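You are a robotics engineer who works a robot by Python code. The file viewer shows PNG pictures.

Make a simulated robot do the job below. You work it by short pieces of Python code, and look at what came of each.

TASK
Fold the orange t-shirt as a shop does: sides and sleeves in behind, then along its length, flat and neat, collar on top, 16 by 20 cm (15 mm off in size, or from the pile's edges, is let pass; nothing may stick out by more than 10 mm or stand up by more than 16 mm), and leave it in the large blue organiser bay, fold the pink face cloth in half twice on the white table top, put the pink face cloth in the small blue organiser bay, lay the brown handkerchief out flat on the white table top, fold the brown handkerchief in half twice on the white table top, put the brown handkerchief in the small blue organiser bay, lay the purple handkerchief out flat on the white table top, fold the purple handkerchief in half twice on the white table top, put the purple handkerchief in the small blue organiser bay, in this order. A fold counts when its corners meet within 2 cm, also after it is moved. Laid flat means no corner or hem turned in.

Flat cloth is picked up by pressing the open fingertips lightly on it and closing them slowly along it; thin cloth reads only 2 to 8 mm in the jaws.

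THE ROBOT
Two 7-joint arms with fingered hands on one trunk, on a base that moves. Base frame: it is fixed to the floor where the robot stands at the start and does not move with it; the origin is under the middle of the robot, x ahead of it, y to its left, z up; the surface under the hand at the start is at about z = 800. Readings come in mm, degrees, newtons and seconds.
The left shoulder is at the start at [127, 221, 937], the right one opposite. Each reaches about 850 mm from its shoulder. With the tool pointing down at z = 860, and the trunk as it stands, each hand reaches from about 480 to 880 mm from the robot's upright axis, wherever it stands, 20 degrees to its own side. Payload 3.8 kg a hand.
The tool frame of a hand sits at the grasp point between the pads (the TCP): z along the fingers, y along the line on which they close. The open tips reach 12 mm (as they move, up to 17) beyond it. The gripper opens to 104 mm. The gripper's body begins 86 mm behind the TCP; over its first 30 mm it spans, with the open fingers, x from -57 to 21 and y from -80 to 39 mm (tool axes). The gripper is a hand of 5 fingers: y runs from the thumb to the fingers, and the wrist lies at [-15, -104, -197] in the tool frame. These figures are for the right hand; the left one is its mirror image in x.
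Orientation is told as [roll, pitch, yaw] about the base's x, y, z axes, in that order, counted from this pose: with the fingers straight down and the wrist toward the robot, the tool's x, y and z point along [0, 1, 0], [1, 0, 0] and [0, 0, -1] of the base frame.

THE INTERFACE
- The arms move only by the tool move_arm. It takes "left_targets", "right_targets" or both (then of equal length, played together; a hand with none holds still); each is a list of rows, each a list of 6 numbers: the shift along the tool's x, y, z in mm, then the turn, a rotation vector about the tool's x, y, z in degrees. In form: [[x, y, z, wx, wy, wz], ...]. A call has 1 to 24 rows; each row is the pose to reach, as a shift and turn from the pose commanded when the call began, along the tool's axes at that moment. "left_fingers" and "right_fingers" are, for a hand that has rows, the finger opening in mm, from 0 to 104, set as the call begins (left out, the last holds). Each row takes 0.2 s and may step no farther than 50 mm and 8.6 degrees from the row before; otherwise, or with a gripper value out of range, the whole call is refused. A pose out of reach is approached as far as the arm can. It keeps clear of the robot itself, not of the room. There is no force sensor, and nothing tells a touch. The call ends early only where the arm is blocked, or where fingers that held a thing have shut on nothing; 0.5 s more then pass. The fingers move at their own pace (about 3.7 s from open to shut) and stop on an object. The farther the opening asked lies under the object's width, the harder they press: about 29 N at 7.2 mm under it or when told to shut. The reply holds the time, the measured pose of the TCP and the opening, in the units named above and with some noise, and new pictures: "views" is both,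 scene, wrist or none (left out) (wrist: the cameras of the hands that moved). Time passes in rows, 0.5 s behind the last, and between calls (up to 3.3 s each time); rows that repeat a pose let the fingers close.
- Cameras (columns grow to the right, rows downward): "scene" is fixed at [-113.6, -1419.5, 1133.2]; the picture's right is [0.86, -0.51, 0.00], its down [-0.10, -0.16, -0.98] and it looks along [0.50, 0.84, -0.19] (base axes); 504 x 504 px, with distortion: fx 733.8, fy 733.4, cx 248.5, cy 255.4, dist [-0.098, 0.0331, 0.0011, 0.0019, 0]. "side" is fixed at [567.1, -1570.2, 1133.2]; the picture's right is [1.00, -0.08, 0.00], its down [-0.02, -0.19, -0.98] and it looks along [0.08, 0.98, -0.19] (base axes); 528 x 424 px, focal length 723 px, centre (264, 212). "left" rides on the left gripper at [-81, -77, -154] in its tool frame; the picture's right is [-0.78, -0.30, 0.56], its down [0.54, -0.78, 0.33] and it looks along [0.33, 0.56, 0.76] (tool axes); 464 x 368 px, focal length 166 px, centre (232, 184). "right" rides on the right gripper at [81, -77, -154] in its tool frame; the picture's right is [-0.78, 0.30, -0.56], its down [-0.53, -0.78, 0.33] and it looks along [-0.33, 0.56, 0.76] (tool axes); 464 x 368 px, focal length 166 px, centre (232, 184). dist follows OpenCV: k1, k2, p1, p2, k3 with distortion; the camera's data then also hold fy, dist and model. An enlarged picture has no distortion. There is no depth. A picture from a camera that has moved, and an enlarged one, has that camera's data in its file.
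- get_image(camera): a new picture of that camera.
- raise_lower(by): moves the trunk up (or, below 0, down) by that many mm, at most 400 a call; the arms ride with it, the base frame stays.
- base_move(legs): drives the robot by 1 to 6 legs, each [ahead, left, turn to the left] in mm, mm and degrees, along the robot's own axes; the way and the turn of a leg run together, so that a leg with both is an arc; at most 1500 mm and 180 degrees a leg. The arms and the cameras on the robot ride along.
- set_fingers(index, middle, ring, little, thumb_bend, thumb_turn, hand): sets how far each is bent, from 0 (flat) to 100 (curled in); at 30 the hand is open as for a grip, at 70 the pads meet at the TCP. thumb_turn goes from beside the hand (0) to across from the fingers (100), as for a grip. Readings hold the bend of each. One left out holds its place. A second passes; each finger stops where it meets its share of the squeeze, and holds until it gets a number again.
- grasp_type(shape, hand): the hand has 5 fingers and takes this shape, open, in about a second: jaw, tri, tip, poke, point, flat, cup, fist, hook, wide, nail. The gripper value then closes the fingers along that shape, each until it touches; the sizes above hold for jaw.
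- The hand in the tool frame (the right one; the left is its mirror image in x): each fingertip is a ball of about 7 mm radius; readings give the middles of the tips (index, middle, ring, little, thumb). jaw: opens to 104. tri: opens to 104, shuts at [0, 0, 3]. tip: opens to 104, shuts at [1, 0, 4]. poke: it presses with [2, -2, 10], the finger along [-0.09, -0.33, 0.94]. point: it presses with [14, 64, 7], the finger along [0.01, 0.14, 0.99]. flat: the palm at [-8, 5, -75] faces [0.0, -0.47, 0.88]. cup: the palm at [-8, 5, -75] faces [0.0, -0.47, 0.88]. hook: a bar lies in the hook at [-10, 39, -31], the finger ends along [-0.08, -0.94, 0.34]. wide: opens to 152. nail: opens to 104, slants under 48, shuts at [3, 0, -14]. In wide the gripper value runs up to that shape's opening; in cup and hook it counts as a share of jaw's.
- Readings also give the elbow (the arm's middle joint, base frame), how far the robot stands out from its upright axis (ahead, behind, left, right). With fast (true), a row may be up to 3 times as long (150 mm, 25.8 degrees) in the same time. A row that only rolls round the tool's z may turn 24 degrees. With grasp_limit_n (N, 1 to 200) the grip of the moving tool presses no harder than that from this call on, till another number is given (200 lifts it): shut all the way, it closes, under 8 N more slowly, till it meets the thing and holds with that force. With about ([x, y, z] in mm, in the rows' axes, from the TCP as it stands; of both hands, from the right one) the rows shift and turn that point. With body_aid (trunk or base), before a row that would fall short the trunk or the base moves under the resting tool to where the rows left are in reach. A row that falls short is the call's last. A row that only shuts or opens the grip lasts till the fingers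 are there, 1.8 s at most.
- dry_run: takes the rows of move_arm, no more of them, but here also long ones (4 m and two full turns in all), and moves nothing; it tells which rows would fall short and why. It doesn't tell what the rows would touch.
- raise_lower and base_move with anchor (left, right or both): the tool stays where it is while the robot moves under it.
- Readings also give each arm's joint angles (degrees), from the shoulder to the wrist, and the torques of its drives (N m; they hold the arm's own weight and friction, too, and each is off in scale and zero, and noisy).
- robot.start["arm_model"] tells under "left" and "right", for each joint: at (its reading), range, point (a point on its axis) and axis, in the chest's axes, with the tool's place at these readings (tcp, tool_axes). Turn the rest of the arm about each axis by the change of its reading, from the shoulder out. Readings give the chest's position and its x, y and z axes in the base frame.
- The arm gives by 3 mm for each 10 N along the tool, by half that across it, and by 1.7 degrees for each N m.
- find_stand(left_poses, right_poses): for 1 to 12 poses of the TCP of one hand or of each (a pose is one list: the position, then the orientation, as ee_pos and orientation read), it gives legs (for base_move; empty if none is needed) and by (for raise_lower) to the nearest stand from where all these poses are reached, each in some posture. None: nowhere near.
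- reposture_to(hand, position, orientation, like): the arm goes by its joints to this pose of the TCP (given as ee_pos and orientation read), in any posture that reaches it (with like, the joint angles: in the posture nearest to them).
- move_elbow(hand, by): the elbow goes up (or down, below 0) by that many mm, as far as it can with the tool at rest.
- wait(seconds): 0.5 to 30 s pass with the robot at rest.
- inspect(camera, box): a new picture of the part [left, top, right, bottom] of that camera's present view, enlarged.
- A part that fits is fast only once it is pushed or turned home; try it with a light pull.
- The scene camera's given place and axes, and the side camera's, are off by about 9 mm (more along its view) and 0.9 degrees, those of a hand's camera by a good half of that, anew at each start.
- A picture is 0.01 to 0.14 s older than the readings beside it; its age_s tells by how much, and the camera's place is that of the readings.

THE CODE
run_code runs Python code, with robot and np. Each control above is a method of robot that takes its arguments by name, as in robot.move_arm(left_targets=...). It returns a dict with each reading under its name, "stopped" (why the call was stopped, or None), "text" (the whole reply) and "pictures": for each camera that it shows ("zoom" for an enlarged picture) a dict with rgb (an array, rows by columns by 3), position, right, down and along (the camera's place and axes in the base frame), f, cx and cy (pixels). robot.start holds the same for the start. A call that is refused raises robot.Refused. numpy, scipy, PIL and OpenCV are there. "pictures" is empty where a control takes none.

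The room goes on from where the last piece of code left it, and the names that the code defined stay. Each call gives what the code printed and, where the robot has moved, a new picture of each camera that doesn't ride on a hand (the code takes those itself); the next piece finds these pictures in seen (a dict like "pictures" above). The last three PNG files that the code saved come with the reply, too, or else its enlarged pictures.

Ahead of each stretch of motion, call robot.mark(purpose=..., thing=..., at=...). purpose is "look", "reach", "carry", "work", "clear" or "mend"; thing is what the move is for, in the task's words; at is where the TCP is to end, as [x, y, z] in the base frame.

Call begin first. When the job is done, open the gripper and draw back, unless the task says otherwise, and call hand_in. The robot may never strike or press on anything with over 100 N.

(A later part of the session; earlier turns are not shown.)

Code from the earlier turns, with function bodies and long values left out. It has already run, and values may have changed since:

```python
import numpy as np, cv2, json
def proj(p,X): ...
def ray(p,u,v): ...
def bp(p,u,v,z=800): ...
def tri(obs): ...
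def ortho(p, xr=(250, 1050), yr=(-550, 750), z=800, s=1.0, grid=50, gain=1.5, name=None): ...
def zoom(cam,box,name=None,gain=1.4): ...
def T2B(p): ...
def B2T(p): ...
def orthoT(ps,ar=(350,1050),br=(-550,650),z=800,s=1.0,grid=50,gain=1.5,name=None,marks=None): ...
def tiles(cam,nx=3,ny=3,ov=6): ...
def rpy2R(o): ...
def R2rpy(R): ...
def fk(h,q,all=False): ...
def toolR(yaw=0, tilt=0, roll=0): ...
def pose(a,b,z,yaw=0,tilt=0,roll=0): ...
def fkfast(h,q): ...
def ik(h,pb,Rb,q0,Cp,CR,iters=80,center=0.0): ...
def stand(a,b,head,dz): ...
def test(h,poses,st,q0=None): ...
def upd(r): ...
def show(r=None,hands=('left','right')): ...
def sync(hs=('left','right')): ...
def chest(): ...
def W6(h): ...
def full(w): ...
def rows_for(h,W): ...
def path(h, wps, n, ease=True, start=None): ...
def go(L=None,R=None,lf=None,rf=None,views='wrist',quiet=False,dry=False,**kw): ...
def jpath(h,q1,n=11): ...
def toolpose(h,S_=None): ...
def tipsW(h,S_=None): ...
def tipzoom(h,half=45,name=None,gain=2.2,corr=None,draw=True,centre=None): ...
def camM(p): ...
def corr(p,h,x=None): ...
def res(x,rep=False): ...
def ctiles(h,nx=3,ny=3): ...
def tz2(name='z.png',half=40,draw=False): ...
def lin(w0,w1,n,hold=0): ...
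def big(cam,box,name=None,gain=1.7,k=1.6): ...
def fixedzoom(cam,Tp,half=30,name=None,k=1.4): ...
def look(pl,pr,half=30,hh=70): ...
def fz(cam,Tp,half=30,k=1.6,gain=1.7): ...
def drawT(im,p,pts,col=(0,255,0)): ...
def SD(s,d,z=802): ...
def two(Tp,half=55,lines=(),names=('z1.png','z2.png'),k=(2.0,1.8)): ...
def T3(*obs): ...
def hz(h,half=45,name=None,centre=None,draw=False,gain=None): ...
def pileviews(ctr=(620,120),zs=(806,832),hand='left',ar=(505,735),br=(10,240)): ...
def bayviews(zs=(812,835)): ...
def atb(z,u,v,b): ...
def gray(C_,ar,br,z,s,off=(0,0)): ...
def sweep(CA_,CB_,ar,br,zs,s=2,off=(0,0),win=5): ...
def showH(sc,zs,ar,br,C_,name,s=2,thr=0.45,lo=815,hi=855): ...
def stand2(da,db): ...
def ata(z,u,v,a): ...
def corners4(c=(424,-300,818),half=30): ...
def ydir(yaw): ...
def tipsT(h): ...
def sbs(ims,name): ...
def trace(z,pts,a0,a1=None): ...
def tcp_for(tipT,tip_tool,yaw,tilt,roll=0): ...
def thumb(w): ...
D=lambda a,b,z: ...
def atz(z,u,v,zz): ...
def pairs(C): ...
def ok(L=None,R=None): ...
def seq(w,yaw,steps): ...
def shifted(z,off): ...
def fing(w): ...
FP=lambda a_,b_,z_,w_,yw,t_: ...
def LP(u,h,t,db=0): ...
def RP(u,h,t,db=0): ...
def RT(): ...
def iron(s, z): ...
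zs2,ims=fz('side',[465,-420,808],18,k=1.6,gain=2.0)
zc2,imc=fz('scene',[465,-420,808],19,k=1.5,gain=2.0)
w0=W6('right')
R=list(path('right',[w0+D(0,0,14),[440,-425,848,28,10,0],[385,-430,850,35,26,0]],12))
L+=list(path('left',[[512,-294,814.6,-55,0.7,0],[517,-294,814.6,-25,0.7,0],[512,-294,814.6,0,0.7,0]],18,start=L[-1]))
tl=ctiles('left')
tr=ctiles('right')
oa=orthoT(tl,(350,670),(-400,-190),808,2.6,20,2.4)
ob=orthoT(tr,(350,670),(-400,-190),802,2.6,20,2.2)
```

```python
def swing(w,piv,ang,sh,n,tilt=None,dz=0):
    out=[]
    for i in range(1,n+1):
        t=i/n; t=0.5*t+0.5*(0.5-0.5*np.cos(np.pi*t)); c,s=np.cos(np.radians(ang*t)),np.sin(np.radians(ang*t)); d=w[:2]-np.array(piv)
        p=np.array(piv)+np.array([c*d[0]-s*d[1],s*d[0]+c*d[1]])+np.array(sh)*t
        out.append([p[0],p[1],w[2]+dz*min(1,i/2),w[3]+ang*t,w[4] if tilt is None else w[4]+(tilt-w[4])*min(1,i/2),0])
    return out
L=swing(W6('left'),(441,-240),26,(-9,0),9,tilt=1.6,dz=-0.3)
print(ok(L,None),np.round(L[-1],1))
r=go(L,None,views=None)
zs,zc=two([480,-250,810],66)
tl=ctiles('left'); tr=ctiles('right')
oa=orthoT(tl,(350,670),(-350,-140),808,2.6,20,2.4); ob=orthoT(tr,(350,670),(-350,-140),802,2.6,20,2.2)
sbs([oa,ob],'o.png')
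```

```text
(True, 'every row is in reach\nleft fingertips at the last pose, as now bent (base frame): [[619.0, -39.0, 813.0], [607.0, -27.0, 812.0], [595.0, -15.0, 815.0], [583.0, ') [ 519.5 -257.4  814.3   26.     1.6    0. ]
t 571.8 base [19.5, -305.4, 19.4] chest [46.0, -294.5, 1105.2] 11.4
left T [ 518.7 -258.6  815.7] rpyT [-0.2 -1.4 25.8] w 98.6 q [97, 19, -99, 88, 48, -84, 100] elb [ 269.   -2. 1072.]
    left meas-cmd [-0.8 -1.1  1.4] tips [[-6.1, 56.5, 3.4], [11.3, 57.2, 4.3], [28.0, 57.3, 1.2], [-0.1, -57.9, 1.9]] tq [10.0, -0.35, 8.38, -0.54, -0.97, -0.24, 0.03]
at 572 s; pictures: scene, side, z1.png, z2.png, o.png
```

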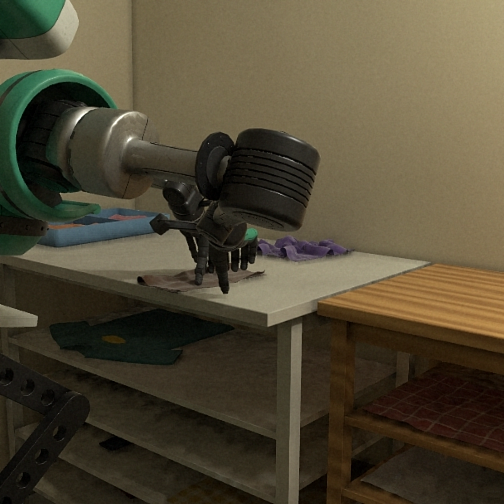

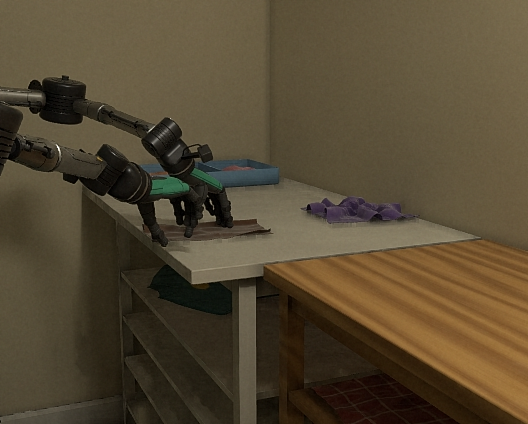

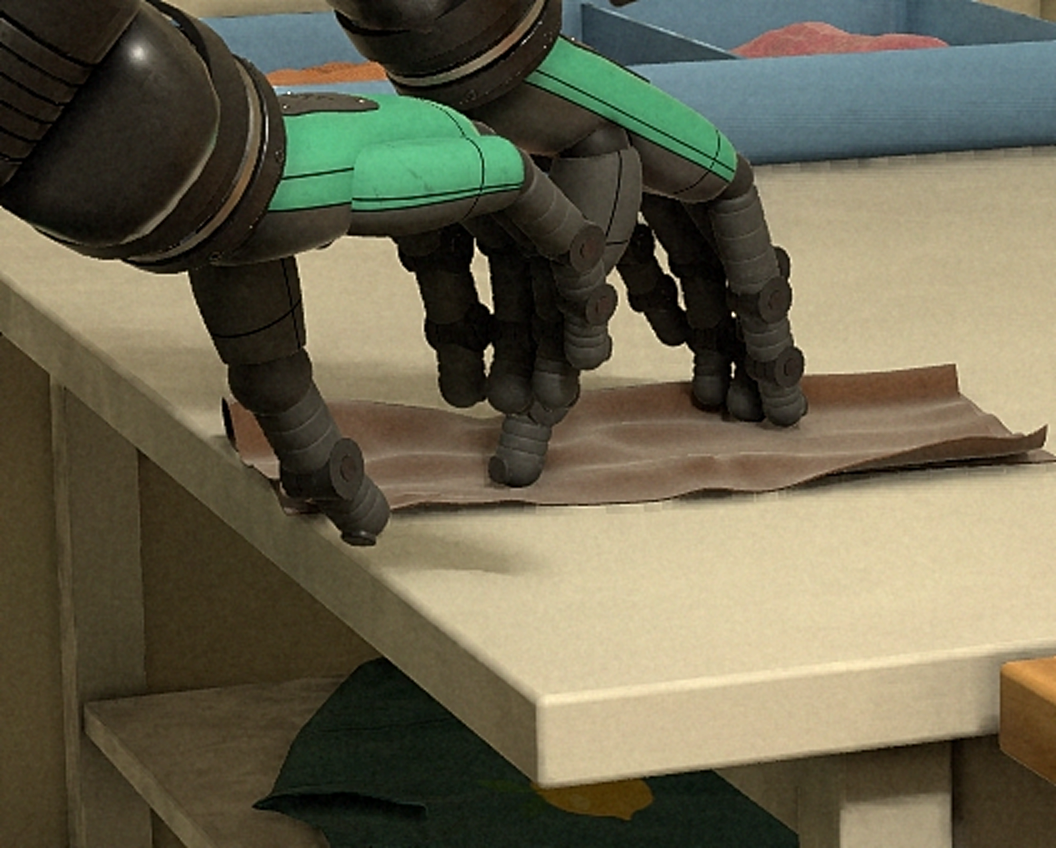

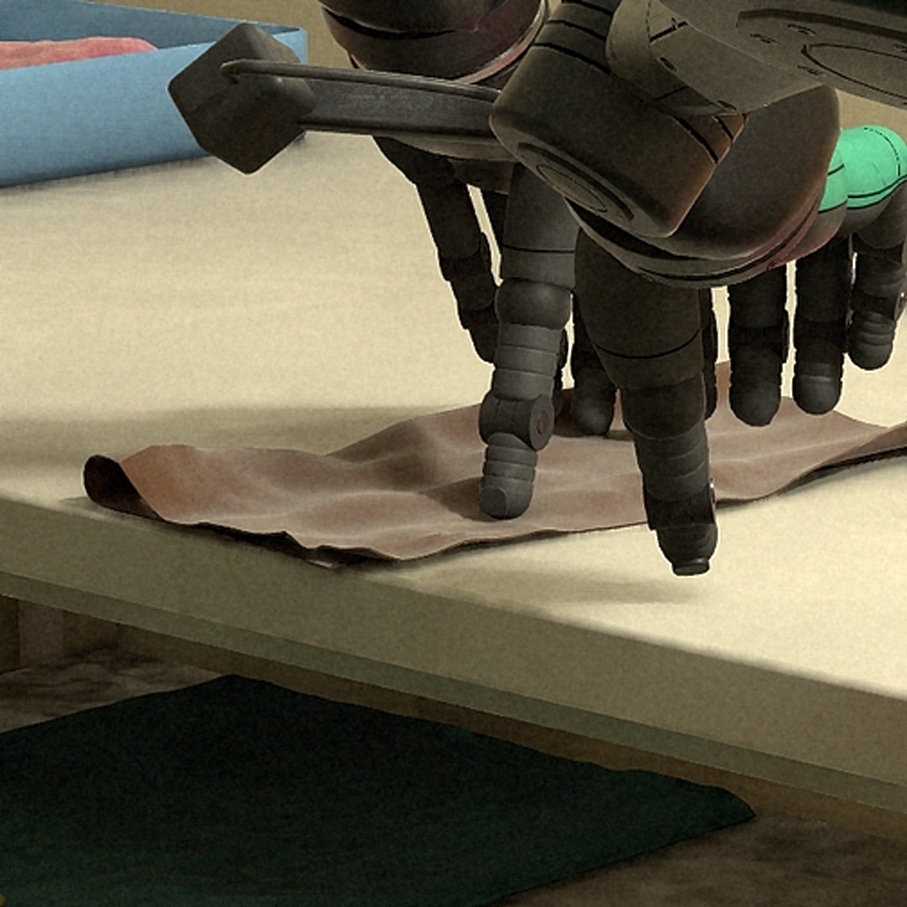

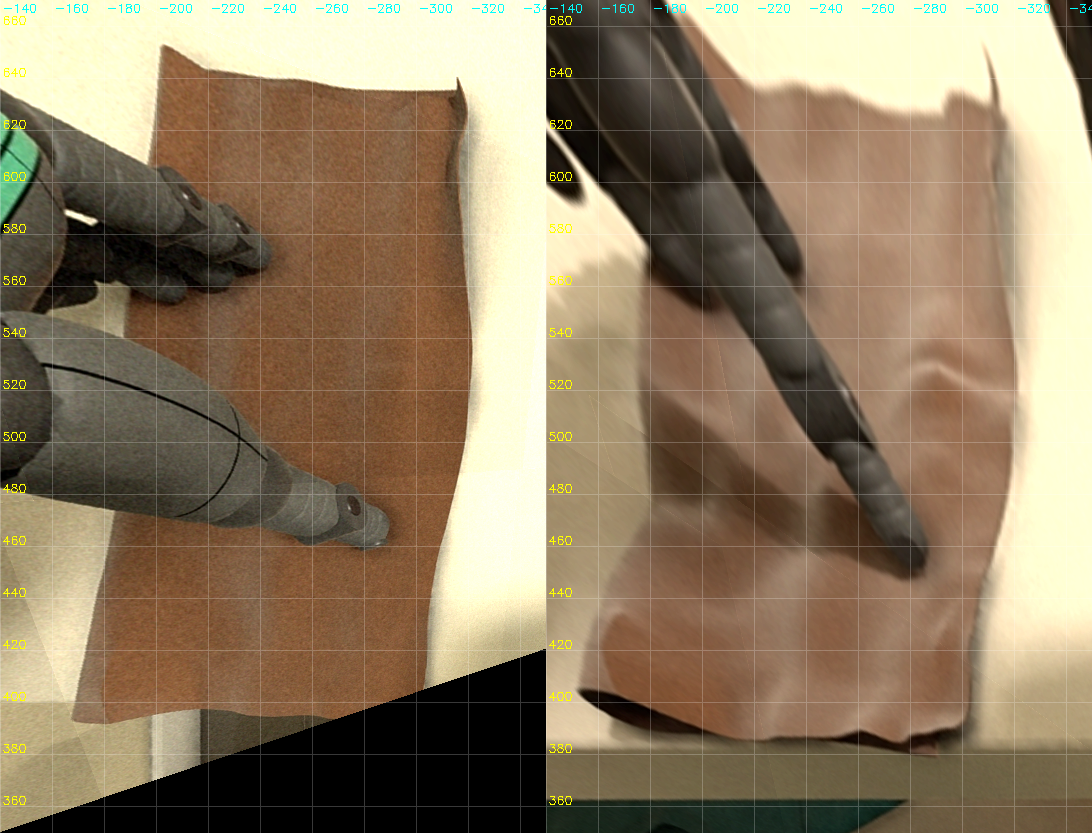

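```python
L=swing(W6('left'),(441,-240),3,(-17,0),5,tilt=2.0,dz=-0.2)
r=go(L,None,views=None)
zs2,ims=fz('side',[390,-240,805],32,k=1.6,gain=2.0); zc2,imc=fz('scene',[390,-240,805],38,k=1.7,gain=2.0); sbs([ims,imc],'z2.png'); print(ims.shape)
tl=ctiles('left'); tr=ctiles('right')
oa=orthoT(tl,(350,670),(-350,-140),806,2.6,20,2.4); ob=orthoT(tr,(350,670),(-350,-140),800,2.6,20,2.2)
sbs([oa,ob],'o.png')
zr,imr=hz('right',50,centre=[385,-250,802],gain=2.6,name='h.png')
```

```text
t 573.3 base [19.5, -305.4, 19.4] chest [46.2, -294.3, 1105.1] 11.4
left T [ 502.9 -253.4  815.7] rpyT [-0.3 -1.9 28.9] w 94.2 q [97, 20, -99, 91, 47, -88, 105] elb [ 268.    3. 1071.]
    left meas-cmd [-0.4 -0.2  1.6] tips [[-6.1, 56.5, 3.4], [11.3, 57.2, 4.3], [28.0, 57.3, 1.2], [1.8, -57.3, 1.4]] tq [9.38, -0.46, 7.94, 0.37, -0.85, -0.21, 0.0]
(678, 845, 3)
at 573 s; pictures: scene, side, z2.png, o.png, h.png
```

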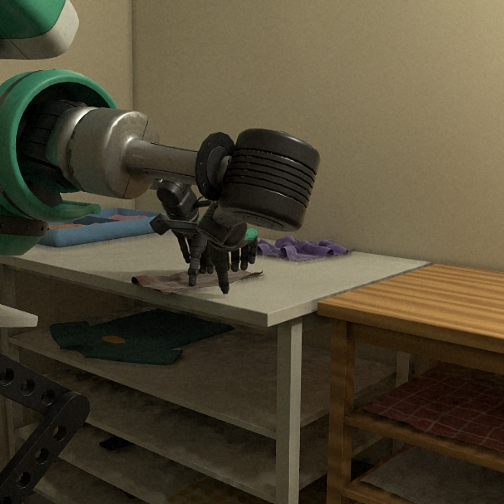

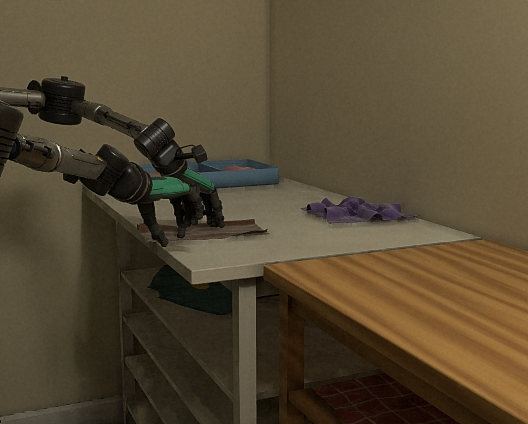

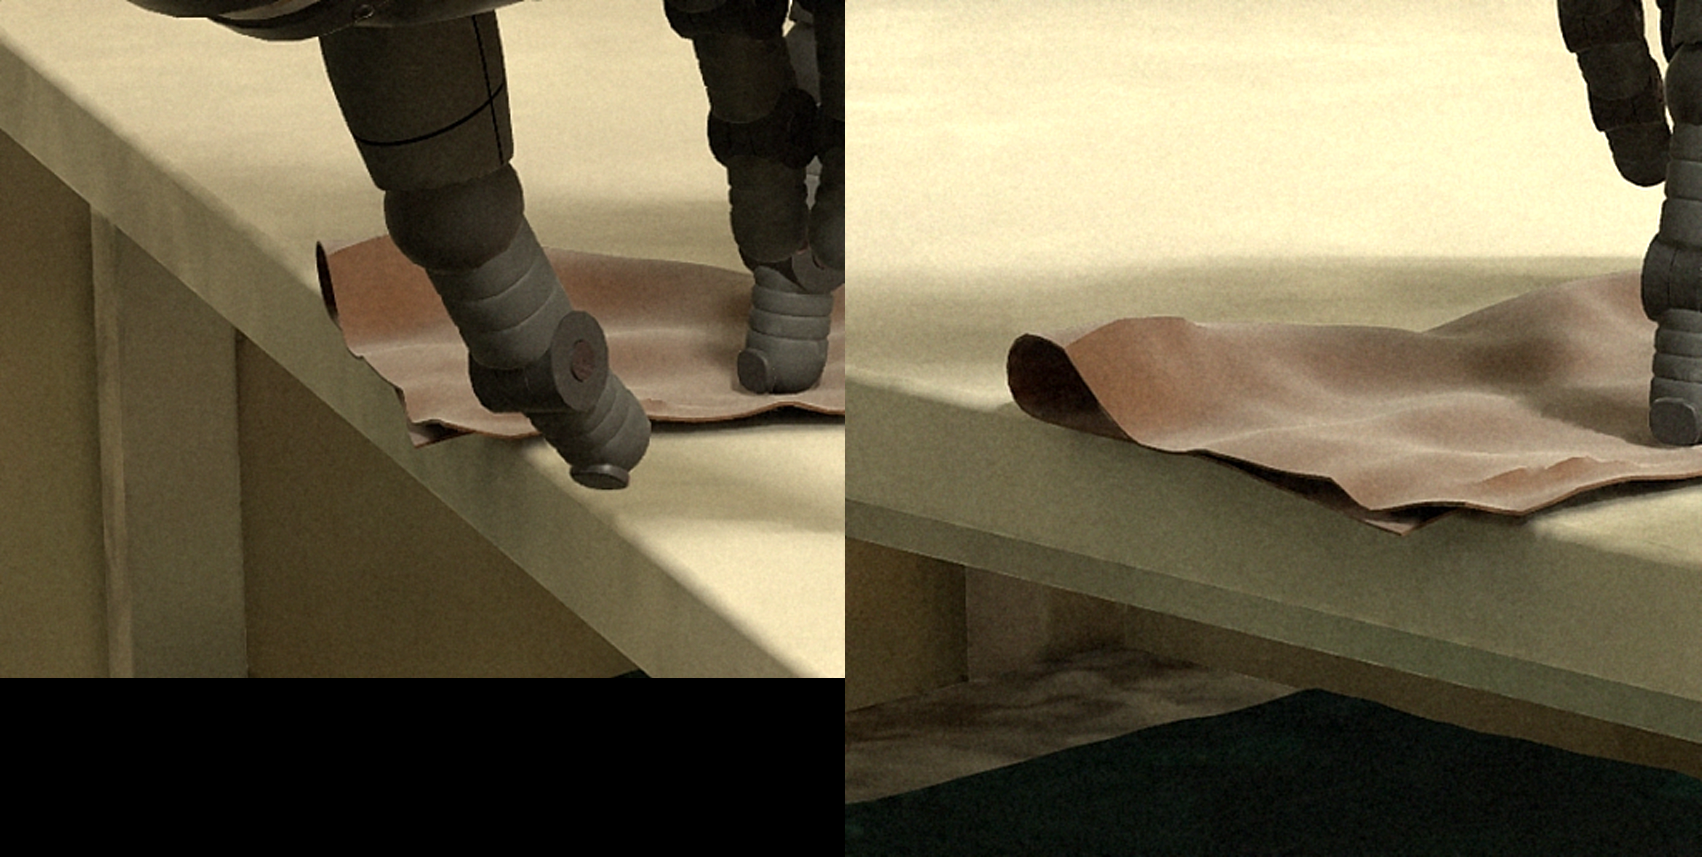

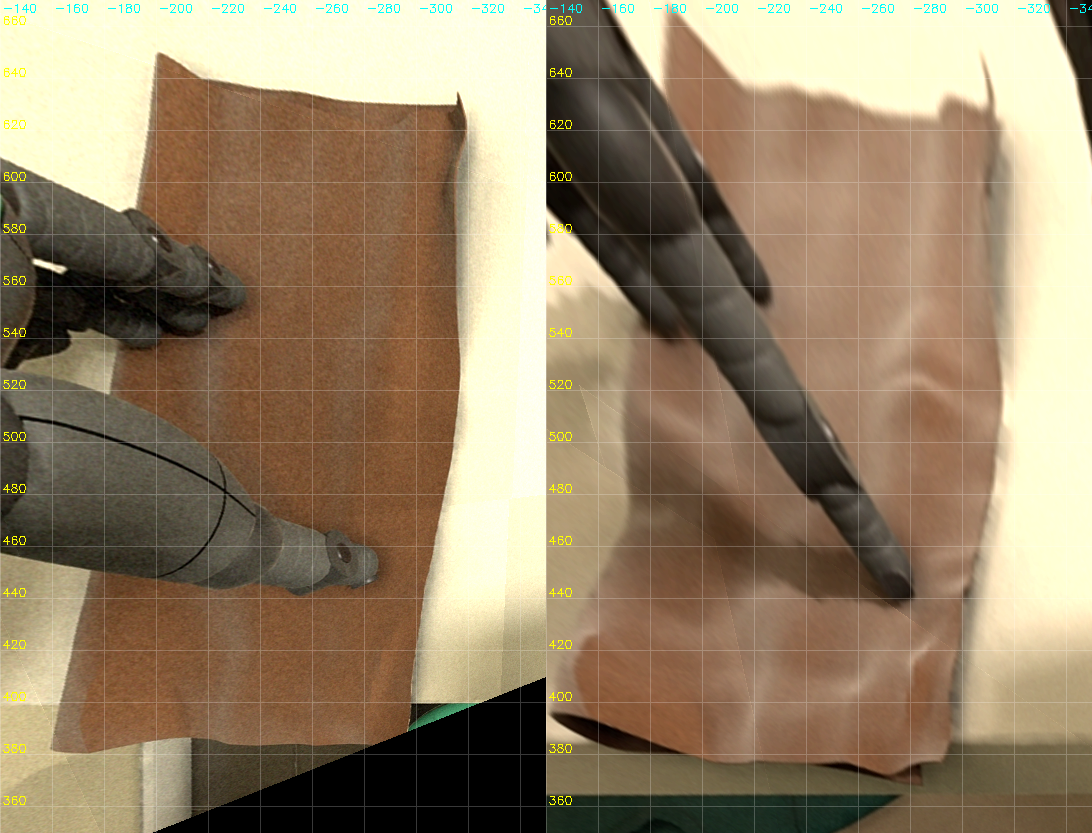

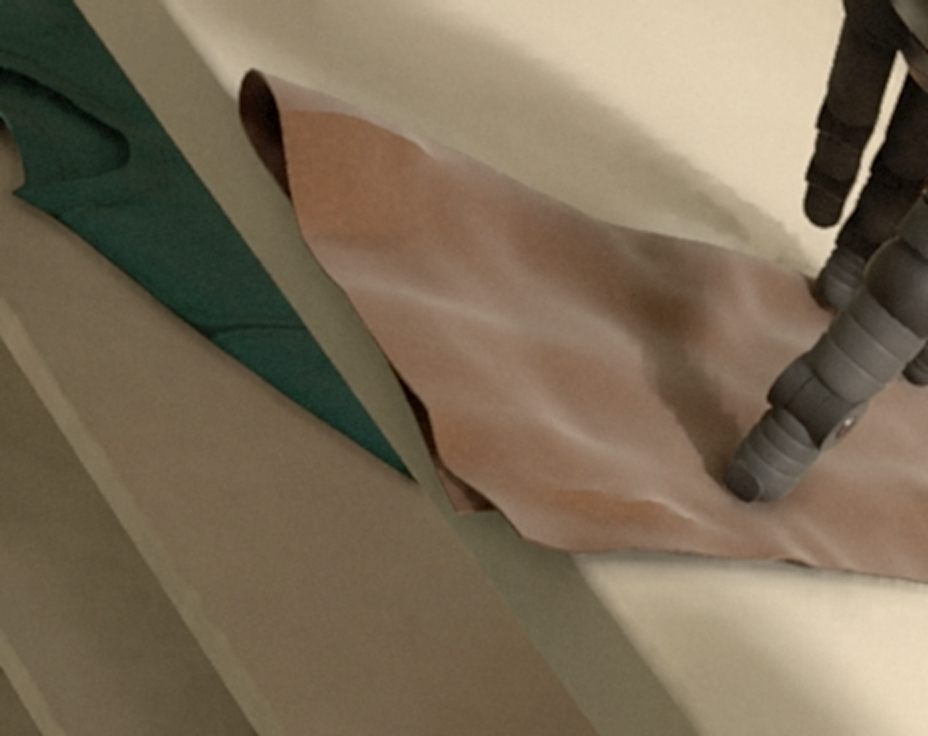

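```python
print('bottom corner'); Bc=T3((zs2,416,446),(zc2,1402-845,533))
print('loop top'); T3((zs2,319,241),(zc2,1028-845,335))
print('loop end of gap'); T3((zs2,352,354),(zc2,1140-845,443))
print('wave'); T3((zs2,402,389),(zc2,1330-845,478))
print('valley'); T3((zs2,412,421),(zc2,1365-845,508))
for z_ in (797,800,803): print(z_,'R cam bottom',atz(zr,457/2,511/2,z_),'top',atz(zr,523/2,538/2,z_),'table edge',atz(zr,575/2,555/2,z_))
print('loop top Rcam',atz(zr,252/2,70/2,818))
print('thumb L'); T3((zs2,790,362),(zc2,1682-845,420)); print(np.round(tipsT('left')[4],1))
```

```text
bottom corner
[ 376.  -285.6  795.9] [array([-0.3, -1.7]), array([0.7, 1.6])]
loop top
[ 384.9 -177.4  813.9] [array([-0.3, -0.7]), array([0.6, 0.5])]
loop end of gap
[ 383.  -209.7  798.2] [array([-0.2, -5.1]), array([0.9, 5.3])]
wave
[ 379.1 -264.1  802. ] [array([-0.3, -0.6]), array([0.6, 0.4])]
valley
[ 378.4 -273.7  798. ] [array([-0.3, -1.8]), array([0.7, 1.6])]
797 R cam bottom [ 370.8 -281.1  797. ] top [ 380.2 -288.5  797. ] table edge [ 388.7 -293.6  797. ]
800 R cam bottom [ 368.1 -284.1  800. ] top [ 377.3 -291.4  800. ] table edge [ 385.7 -296.4  800. ]
803 R cam bottom [ 365.3 -287.1  803. ] top [ 374.4 -294.3  803. ] table edge [ 382.6 -299.1  803. ]
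loop top Rcam [ 375.1 -176.4  818. ]
thumb L
[ 452.5 -277.5  802.5] [array([-0.5,  2.8]), array([ 0.4, -3.3])]
[ 451.9 -279.5  812.4]
at 573 s; pictures: none, as the robot has not moved
```

```python
robot.mark(purpose='reach',thing='brown handkerchief',at=list(T2B([388,-228,815])))
w0=W6('left')
Lp=FP(404,-187.5,829,40,-35,32); Rp=FP(397,-266.6,819,40,35,32)
L=list(path('left',[w0+D(0,0,16),[480,-225,858,10,8,0],[420,-180,862,-22,22,0],Lp+D(-3,2,16),Lp],20))
r0=W6('right')
R=list(path('right',[[380,-400,850,35,27,0],[376,-335,843,35,30,0],Rp+D(-3,-8,14),Rp],14))
R=[r0]*6+R
print(ok(L,R)); print(np.round(Lp,1),np.round(Rp,1))
def camT(h,w): return np.array(w[:3])+B2T(toolR(*w[3:])@np.array([81 if h=='right' else -81,-77,-154.]))
def ptT(w,p): return np.array(w[:3])+B2T(toolR(*w[3:])@np.array(p,float))
def gaps(L,R):
    out=[]
    for l,r_ in zip(L,R):
        l=full(l); r_=full(r_)
        A=[camT('left',l)]+[ptT(l,[-x,y,z]) for x,y,z in[(6,20,3),(10,38,-50),(13,32,-110),(10,-40,-130),(-15,-104,-197),(45,-85,-170)]]
        Bq=[camT('right',r_)]+[ptT(r_,[x,y,z]) for x,y,z in[(6,20,3),(10,38,-50),(13,32,-110),(10,-40,-130),(-15,-104,-197),(45,-85,-170)]]
        out.append(round(min(np.linalg.norm(p-q) for p in A for q in Bq)))
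    return out
print(gaps(L,R))
```

```text
(True, 'every row is in reach\nleft fingertips at the last pose, as now bent (base frame): [[464.0, -59.0, 846.0], [470.0, -43.0, 845.0], [473.0, -26.0, 847.0], [465.0, ')
[ 383.  -172.8  817.7  -35.    32.     0. ] [ 376.  -281.3  807.7   35.    32.     0. ]
[117, 121, 122, 121, 117, 118, 117, 118, 122, 130, 138, 148, 150, 136, 122, 108, 98, 90, 84, 78]
at 573 s; pictures: scene, side
```

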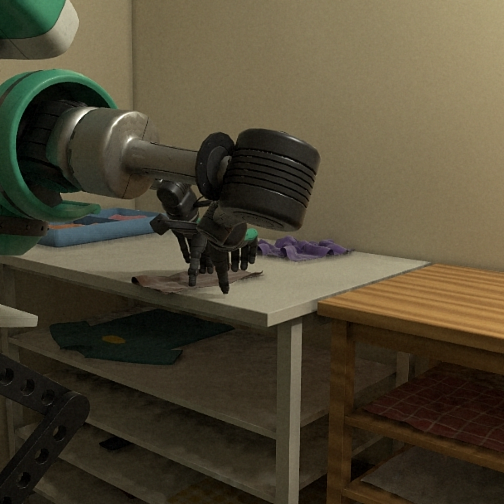

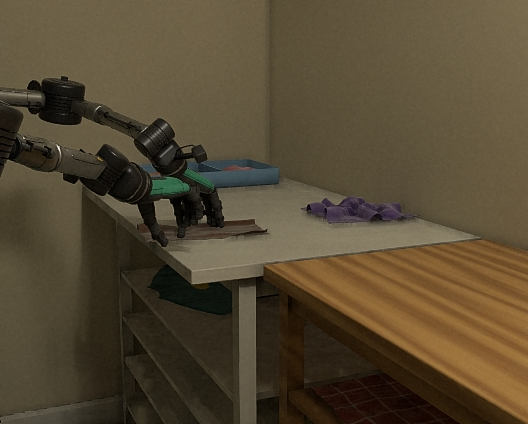

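```python
L=[w0+D(0,0,7)]+list(path('left',[w0+D(-3,4,22),[480,-225,858,10,8,0],[420,-180,862,-22,22,0],Lp+D(-3,2,16),Lp],19,start=w0+D(0,0,7)))
print(ok(L,R)[0])
r=go(L,R,lf=40,rf=40,views=None)
zl,iml=hz('left',55); zr,imr=hz('right',55,gain=2.6)
sbs([iml,imr],'h.png')
zs2,ims=fz('side',[395,-230,805],32,k=1.6,gain=2.0); zc2,imc=fz('scene',[395,-230,805],38,k=1.7,gain=2.0); sbs([ims,imc],'z2.png')
```

```text
True
t 577.8 base [19.5, -305.4, 19.4] chest [46.3, -294.3, 1105.8] 11.4
left T [ 383.  -173.5  818.5] rpyT [ -0.3 -32.2 -34.9] w 40.2 q [85, 76, -109, 134, -24, -26, 96] elb [  73.  205. 1062.]
right T [ 375.7 -280.8  808.1] rpyT [  0.1 -32.   35.2] w 40.6 q [61, 51, -86, 130, -13, -47, 76] elb [ 148. -722.  965.]
    left meas-cmd [-0.1 -0.7  0.8] tips [[-6.0, 26.7, 3.5], [11.5, 26.8, 3.4], [28.4, 27.7, 0.8], [0.1, -28.2, 3.5]] tq [5.64, 0.94, 7.88, 1.86, -0.63, -0.03, 0.0]
    right meas-cmd [-0.3  0.5  0.4] tips [[5.9, 27.3, 4.0], [-10.7, 27.1, 3.4], [-27.9, 28.4, 0.6], [-0.5, -28.3, 3.7]] tq [8.39, 2.34, 7.92, 5.65, -1.0, 0.34, 0.1]
at 578 s; pictures: scene, side, h.png, z2.png
```

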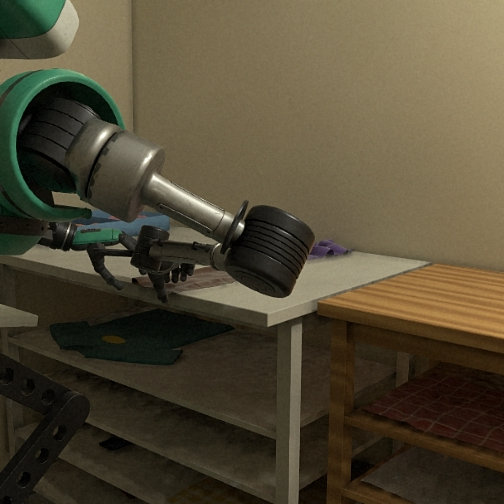

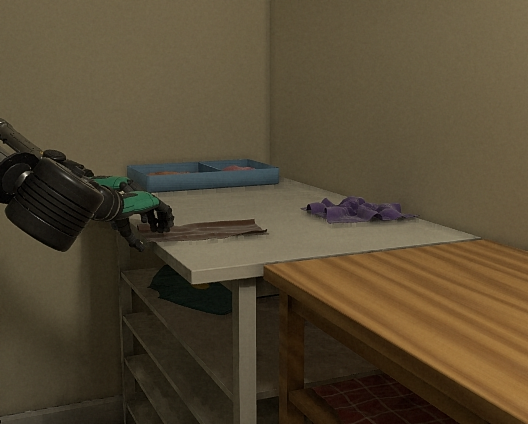

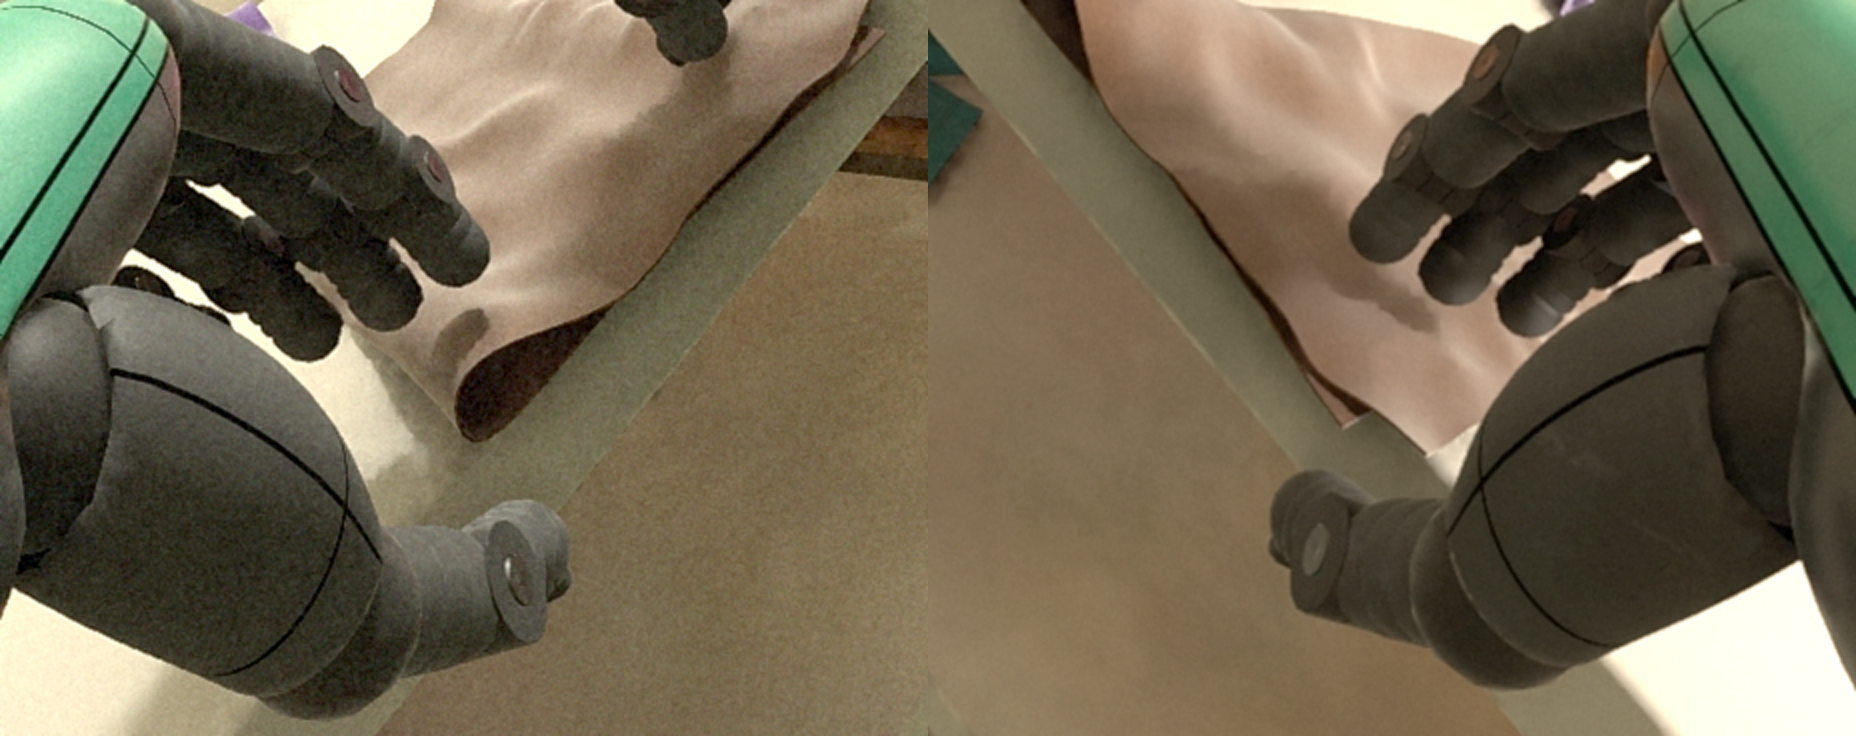

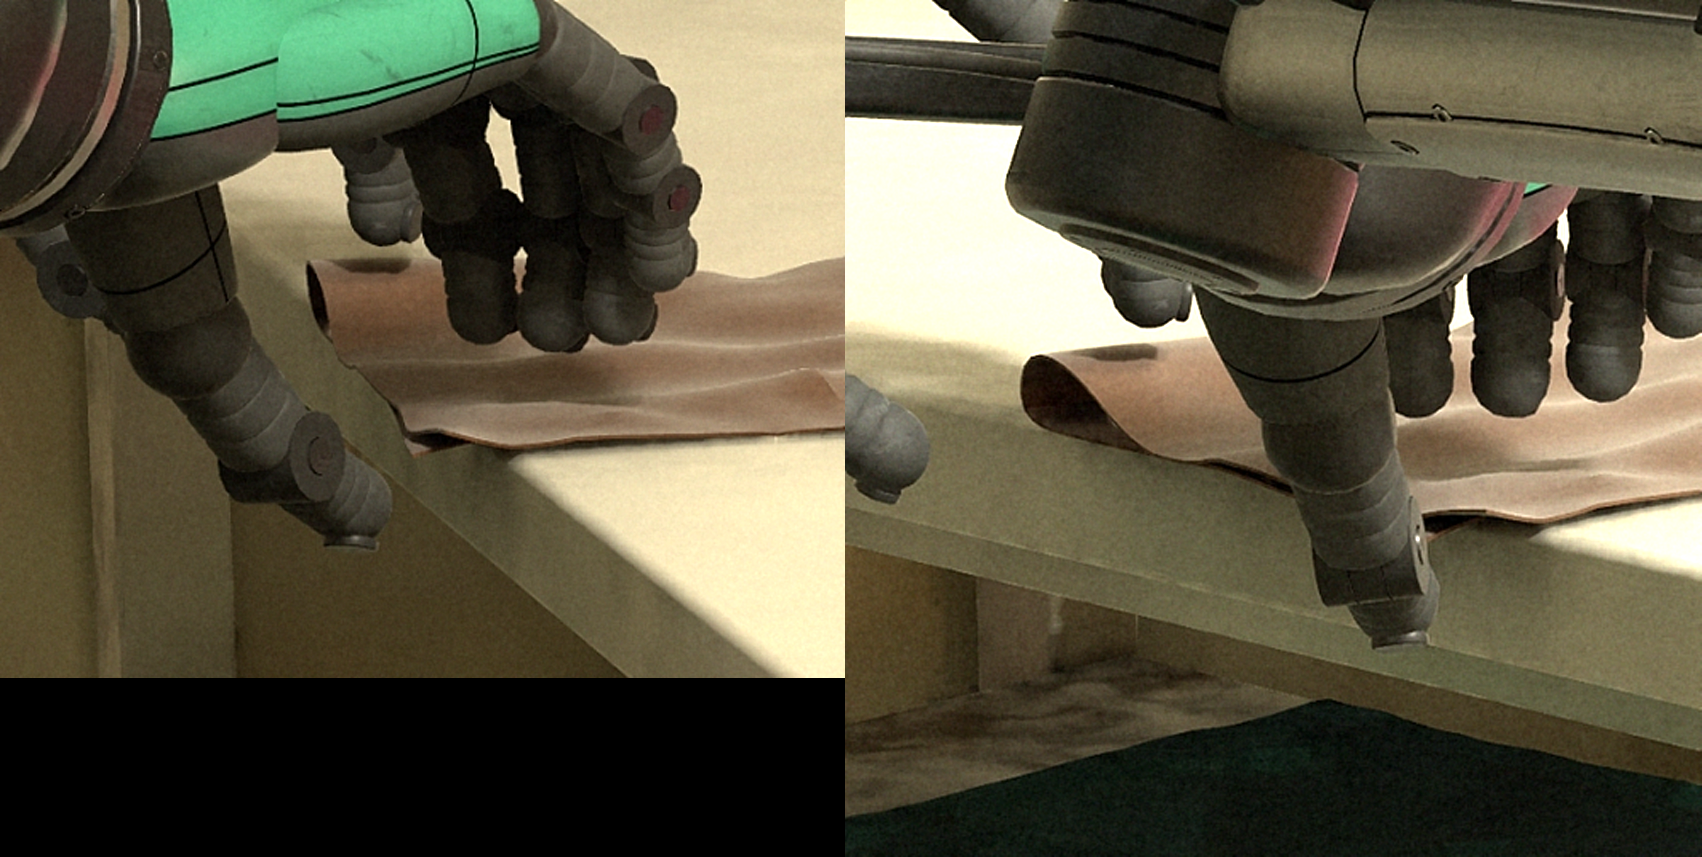

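```python
print('L loop outer',atz(zl,458/2,410/2,812),'bottom',atz(zl,480/2,440/2,806),'top',atz(zl,480/2,362/2,819),'edge',atz(zl,635/2,285/2,806),'table edge',atz(zl,415/2,440/2,804), 'far corner',atz(zl,884/2,32/2,803))
print('R bottom',atz(zr,(1343-928)/2,427/2,797),'top',atz(zr,(1428-928)/2,453/2,801),'edge',atz(zr,(1240-928)/2,265/2,800),'table',atz(zr,(1432-928)/2,462/2,797.5))
print(np.round(tipsT('left'),1)); print(np.round(tipsT('right'),1))
```

```text
L loop outer [ 389.4 -170.8  812. ] bottom [ 387.3 -169.6  806. ] top [ 382.  -178.4  819. ] edge [ 381.2 -207.5  806. ] table edge [ 408.4 -162.7  804. ] far corner [ 376.2 -275.7  803. ]
R bottom [ 371.9 -283.7  797. ] top [ 380.9 -296.6  801. ] edge [ 376.5 -249.2  800. ] table [ 385.9 -298.1  797.5]
[[ 399.6 -192.5  829.8]
 [ 409.6 -178.1  829.9]
 [ 418.9 -163.9  832.5]
 [ 422.5 -149.6  844.8]
 [ 365.  -160.9  800.5]]
[[ 393.  -261.4  819.2]
 [ 402.2 -275.3  819.6]
 [ 411.8 -289.5  822.6]
 [ 414.7 -304.9  835.3]
 [ 358.  -293.9  790. ]]
at 578 s; pictures: none, as the robot has not moved
```

```python
L=lin(W6('left'),FP(408,-187,811.8,40,-35,32),4); R=lin(W6('right'),FP(402,-267,805.6,40,35,32),4)
r=go(L,R,views=None,quiet=True)
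ws=[35,29,24,22,22]
L=[FP(408-1.3*(i+1),-187,811.8,w,-35,32) for i,w in enumerate(ws)]; R=[FP(402-1.3*(i+1),-267,805.6,w,35,32) for i,w in enumerate(ws)]
r=go(L,R,lf=22,rf=22,views=None,grasp_limit_n=12)
zl,iml=hz('left',45); zr,imr=hz('right',45,gain=2.6)
sbs([iml,imr],'h.png')
zs2,ims=fz('side',[395,-230,805],32,k=1.6,gain=2.0); zc2,imc=fz('scene',[395,-230,805],38,k=1.7,gain=2.0); sbs([ims,imc],'z2.png')
```

```text
t 580.3 base [19.5, -305.4, 19.4] chest [45.8, -294.3, 1105.8] 11.4
left T [ 386.8 -177.5  805.8] rpyT [ -0.2 -32.2 -35. ] w 22.1 q [82, 74, -108, 131, -27, -26, 98] elb [  81.  202. 1055.]
right T [ 379.7 -277.   800.4] rpyT [  0.1 -32.1  35.2] w 21.8 q [60, 50, -86, 128, -14, -46, 76] elb [ 149. -716.  959.]
    left meas-cmd [ 0.  -0.8  0.5] tips [[-5.7, 17.0, 4.0], [11.1, 18.4, 3.6], [28.3, 18.1, -0.3], [-0.2, -18.2, 3.5]] tq [5.47, 1.88, 7.84, 2.19, -0.73, -0.08, 0.02]
    right meas-cmd [-1.1  0.3  1.3] tips [[5.8, 18.0, 3.3], [-10.8, 19.3, 3.2], [-28.2, 18.4, 1.0], [0.2, -18.1, 2.8]] tq [7.53, 3.09, 6.59, 5.54, -0.43, 0.22, -0.01]
at 580 s; pictures: scene, side, h.png, z2.png
```

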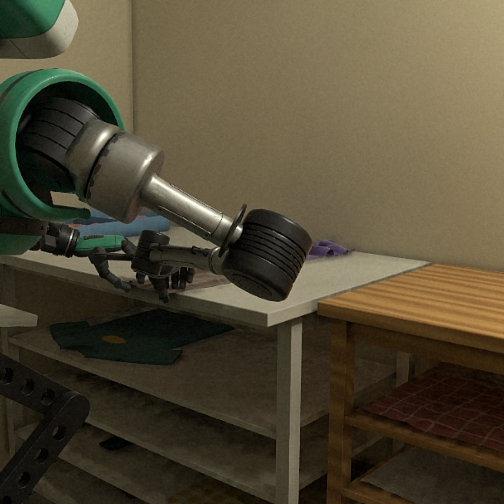

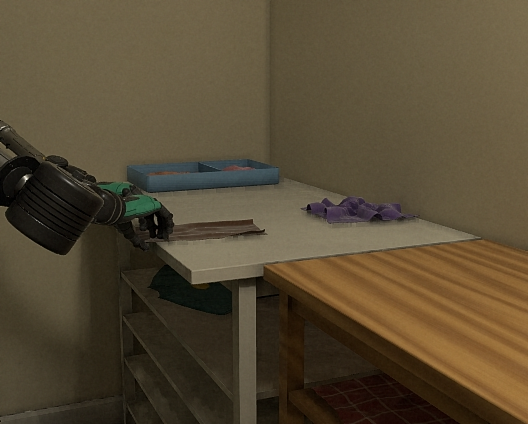

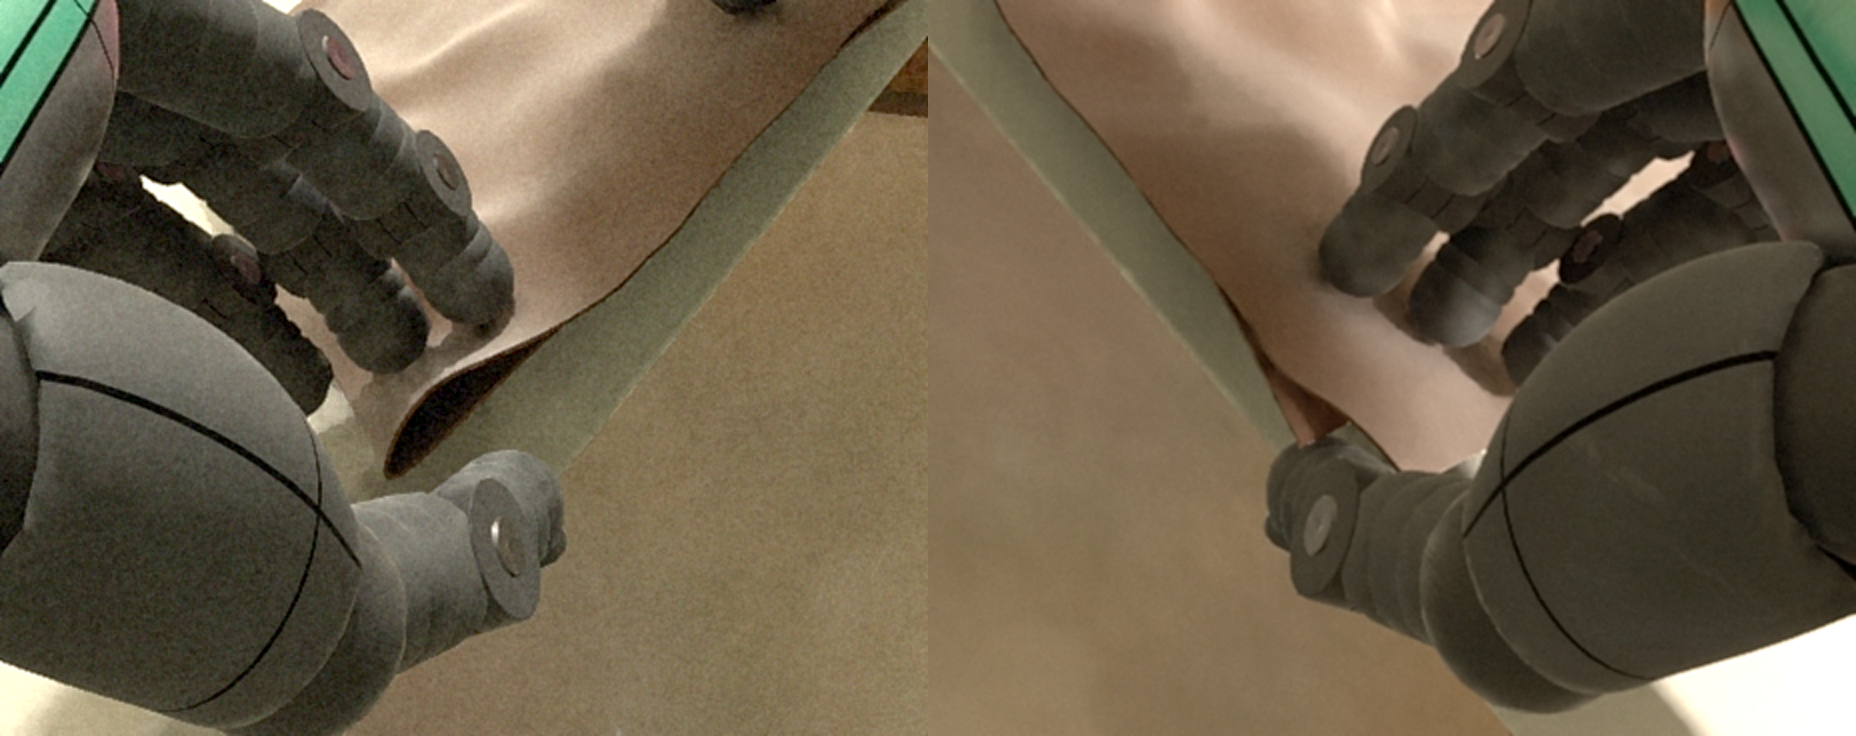

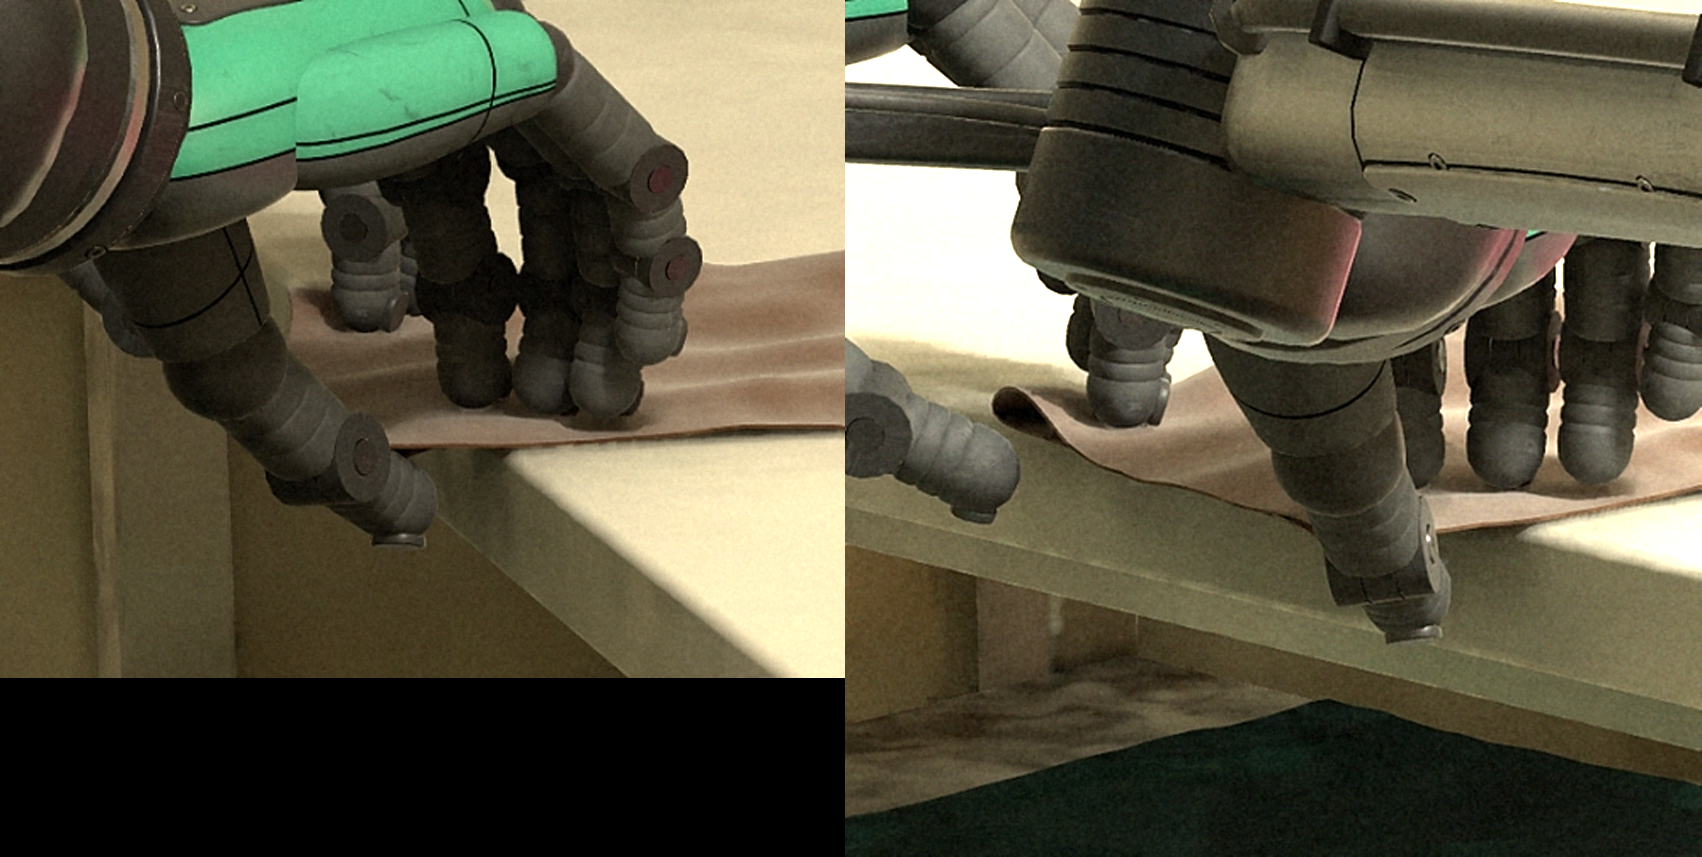

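```python
print('L loop outer',atz(zl,388/2,475/2,808),'bottom edge',atz(zl,470/2,410/2,805),'top edge',atz(zl,450/2,372/2,812),'edge',atz(zl,560/2,325/2,806),atz(zl,635/2,275/2,805))
print('R bottom',atz(zr,(1302-928)/2,446/2,797),'top',atz(zr,(1400-928)/2,468/2,801),'top edge',atz(zr,(1290-928)/2,378/2,801),'edge',atz(zr,(1215-928)/2,275/2,799))
print(np.round(tipsT('left'),1)); print(np.round(tipsT('right'),1))
```

```text
L loop outer [ 382.2 -162.3  808. ] bottom edge [ 382.2 -175.8  805. ] top edge [ 380.4 -177.4  812. ] edge [ 377.  -191.7  806. ] [ 372.3 -202.8  805. ]
R bottom [ 358.7 -278.7  797. ] top [ 366.5 -288.9  801. ] top edge [ 360.7 -271.3  801. ] edge [ 366.8 -252.9  799. ]
[[ 397.  -191.6  811.5]
 [ 407.5 -178.5  812.5]
 [ 415.5 -163.   815.6]
 [ 419.6 -149.1  826.3]
 [ 375.6 -169.9  793.1]]
[[ 390.2 -262.5  807.2]
 [ 400.7 -275.4  807.9]
 [ 409.1 -290.7  809.3]
 [ 413.3 -305.7  821.6]
 [ 368.3 -284.8  788.4]]
at 580 s; pictures: none, as the robot has not moved
```

```python
L=lin(W6('left'),FP(399.5,-186,812.3,1,-35,32),4,4); R=lin(W6('right'),FP(392,-267.5,806.3,1,35,32),4,4)
r=go(L,R,lf=0,rf=0,views=None,grasp_limit_n=7)
zl,iml=hz('left',45); zr,imr=hz('right',45,gain=2.6)
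sbs([iml,imr],'h.png')
zs2,ims=fz('side',[395,-230,805],32,k=1.6,gain=2.0); zc2,imc=fz('scene',[395,-230,805],38,k=1.7,gain=2.0); sbs([ims,imc],'z2.png')
```

```text
t 582.2 base [19.5, -305.4, 19.4] chest [45.4, -294.6, 1105.7] 11.4
left T [ 391.2 -181.8  814.3] rpyT [ -0.1 -32.4 -35.1] w 0.0 q [84, 73, -107, 132, -24, -27, 97] elb [  86.  201. 1057.]
right T [ 383.1 -272.   808. ] rpyT [  0.  -32.2  35.3] w 0.0 q [61, 49, -85, 128, -12, -47, 75] elb [ 154. -713.  960.]
    left meas-cmd [-0.8 -1.   3. ] tips [[-6.7, 5.5, 4.1], [10.4, 4.1, 4.4], [27.7, -0.1, 1.0], [-0.7, -9.0, 5.6]] tq [4.57, 2.13, 5.44, 1.16, -0.17, -0.06, -0.02]
    right meas-cmd [-1.4  0.8  2.7] tips [[6.9, 4.9, 4.9], [-11.9, 6.1, 4.6], [-28.3, -0.9, -0.3], [-0.1, -8.1, 5.1]] tq [7.19, 2.9, 5.83, 4.03, 0.07, -0.03, 0.01]
at 582 s; pictures: scene, side, h.png, z2.png
```

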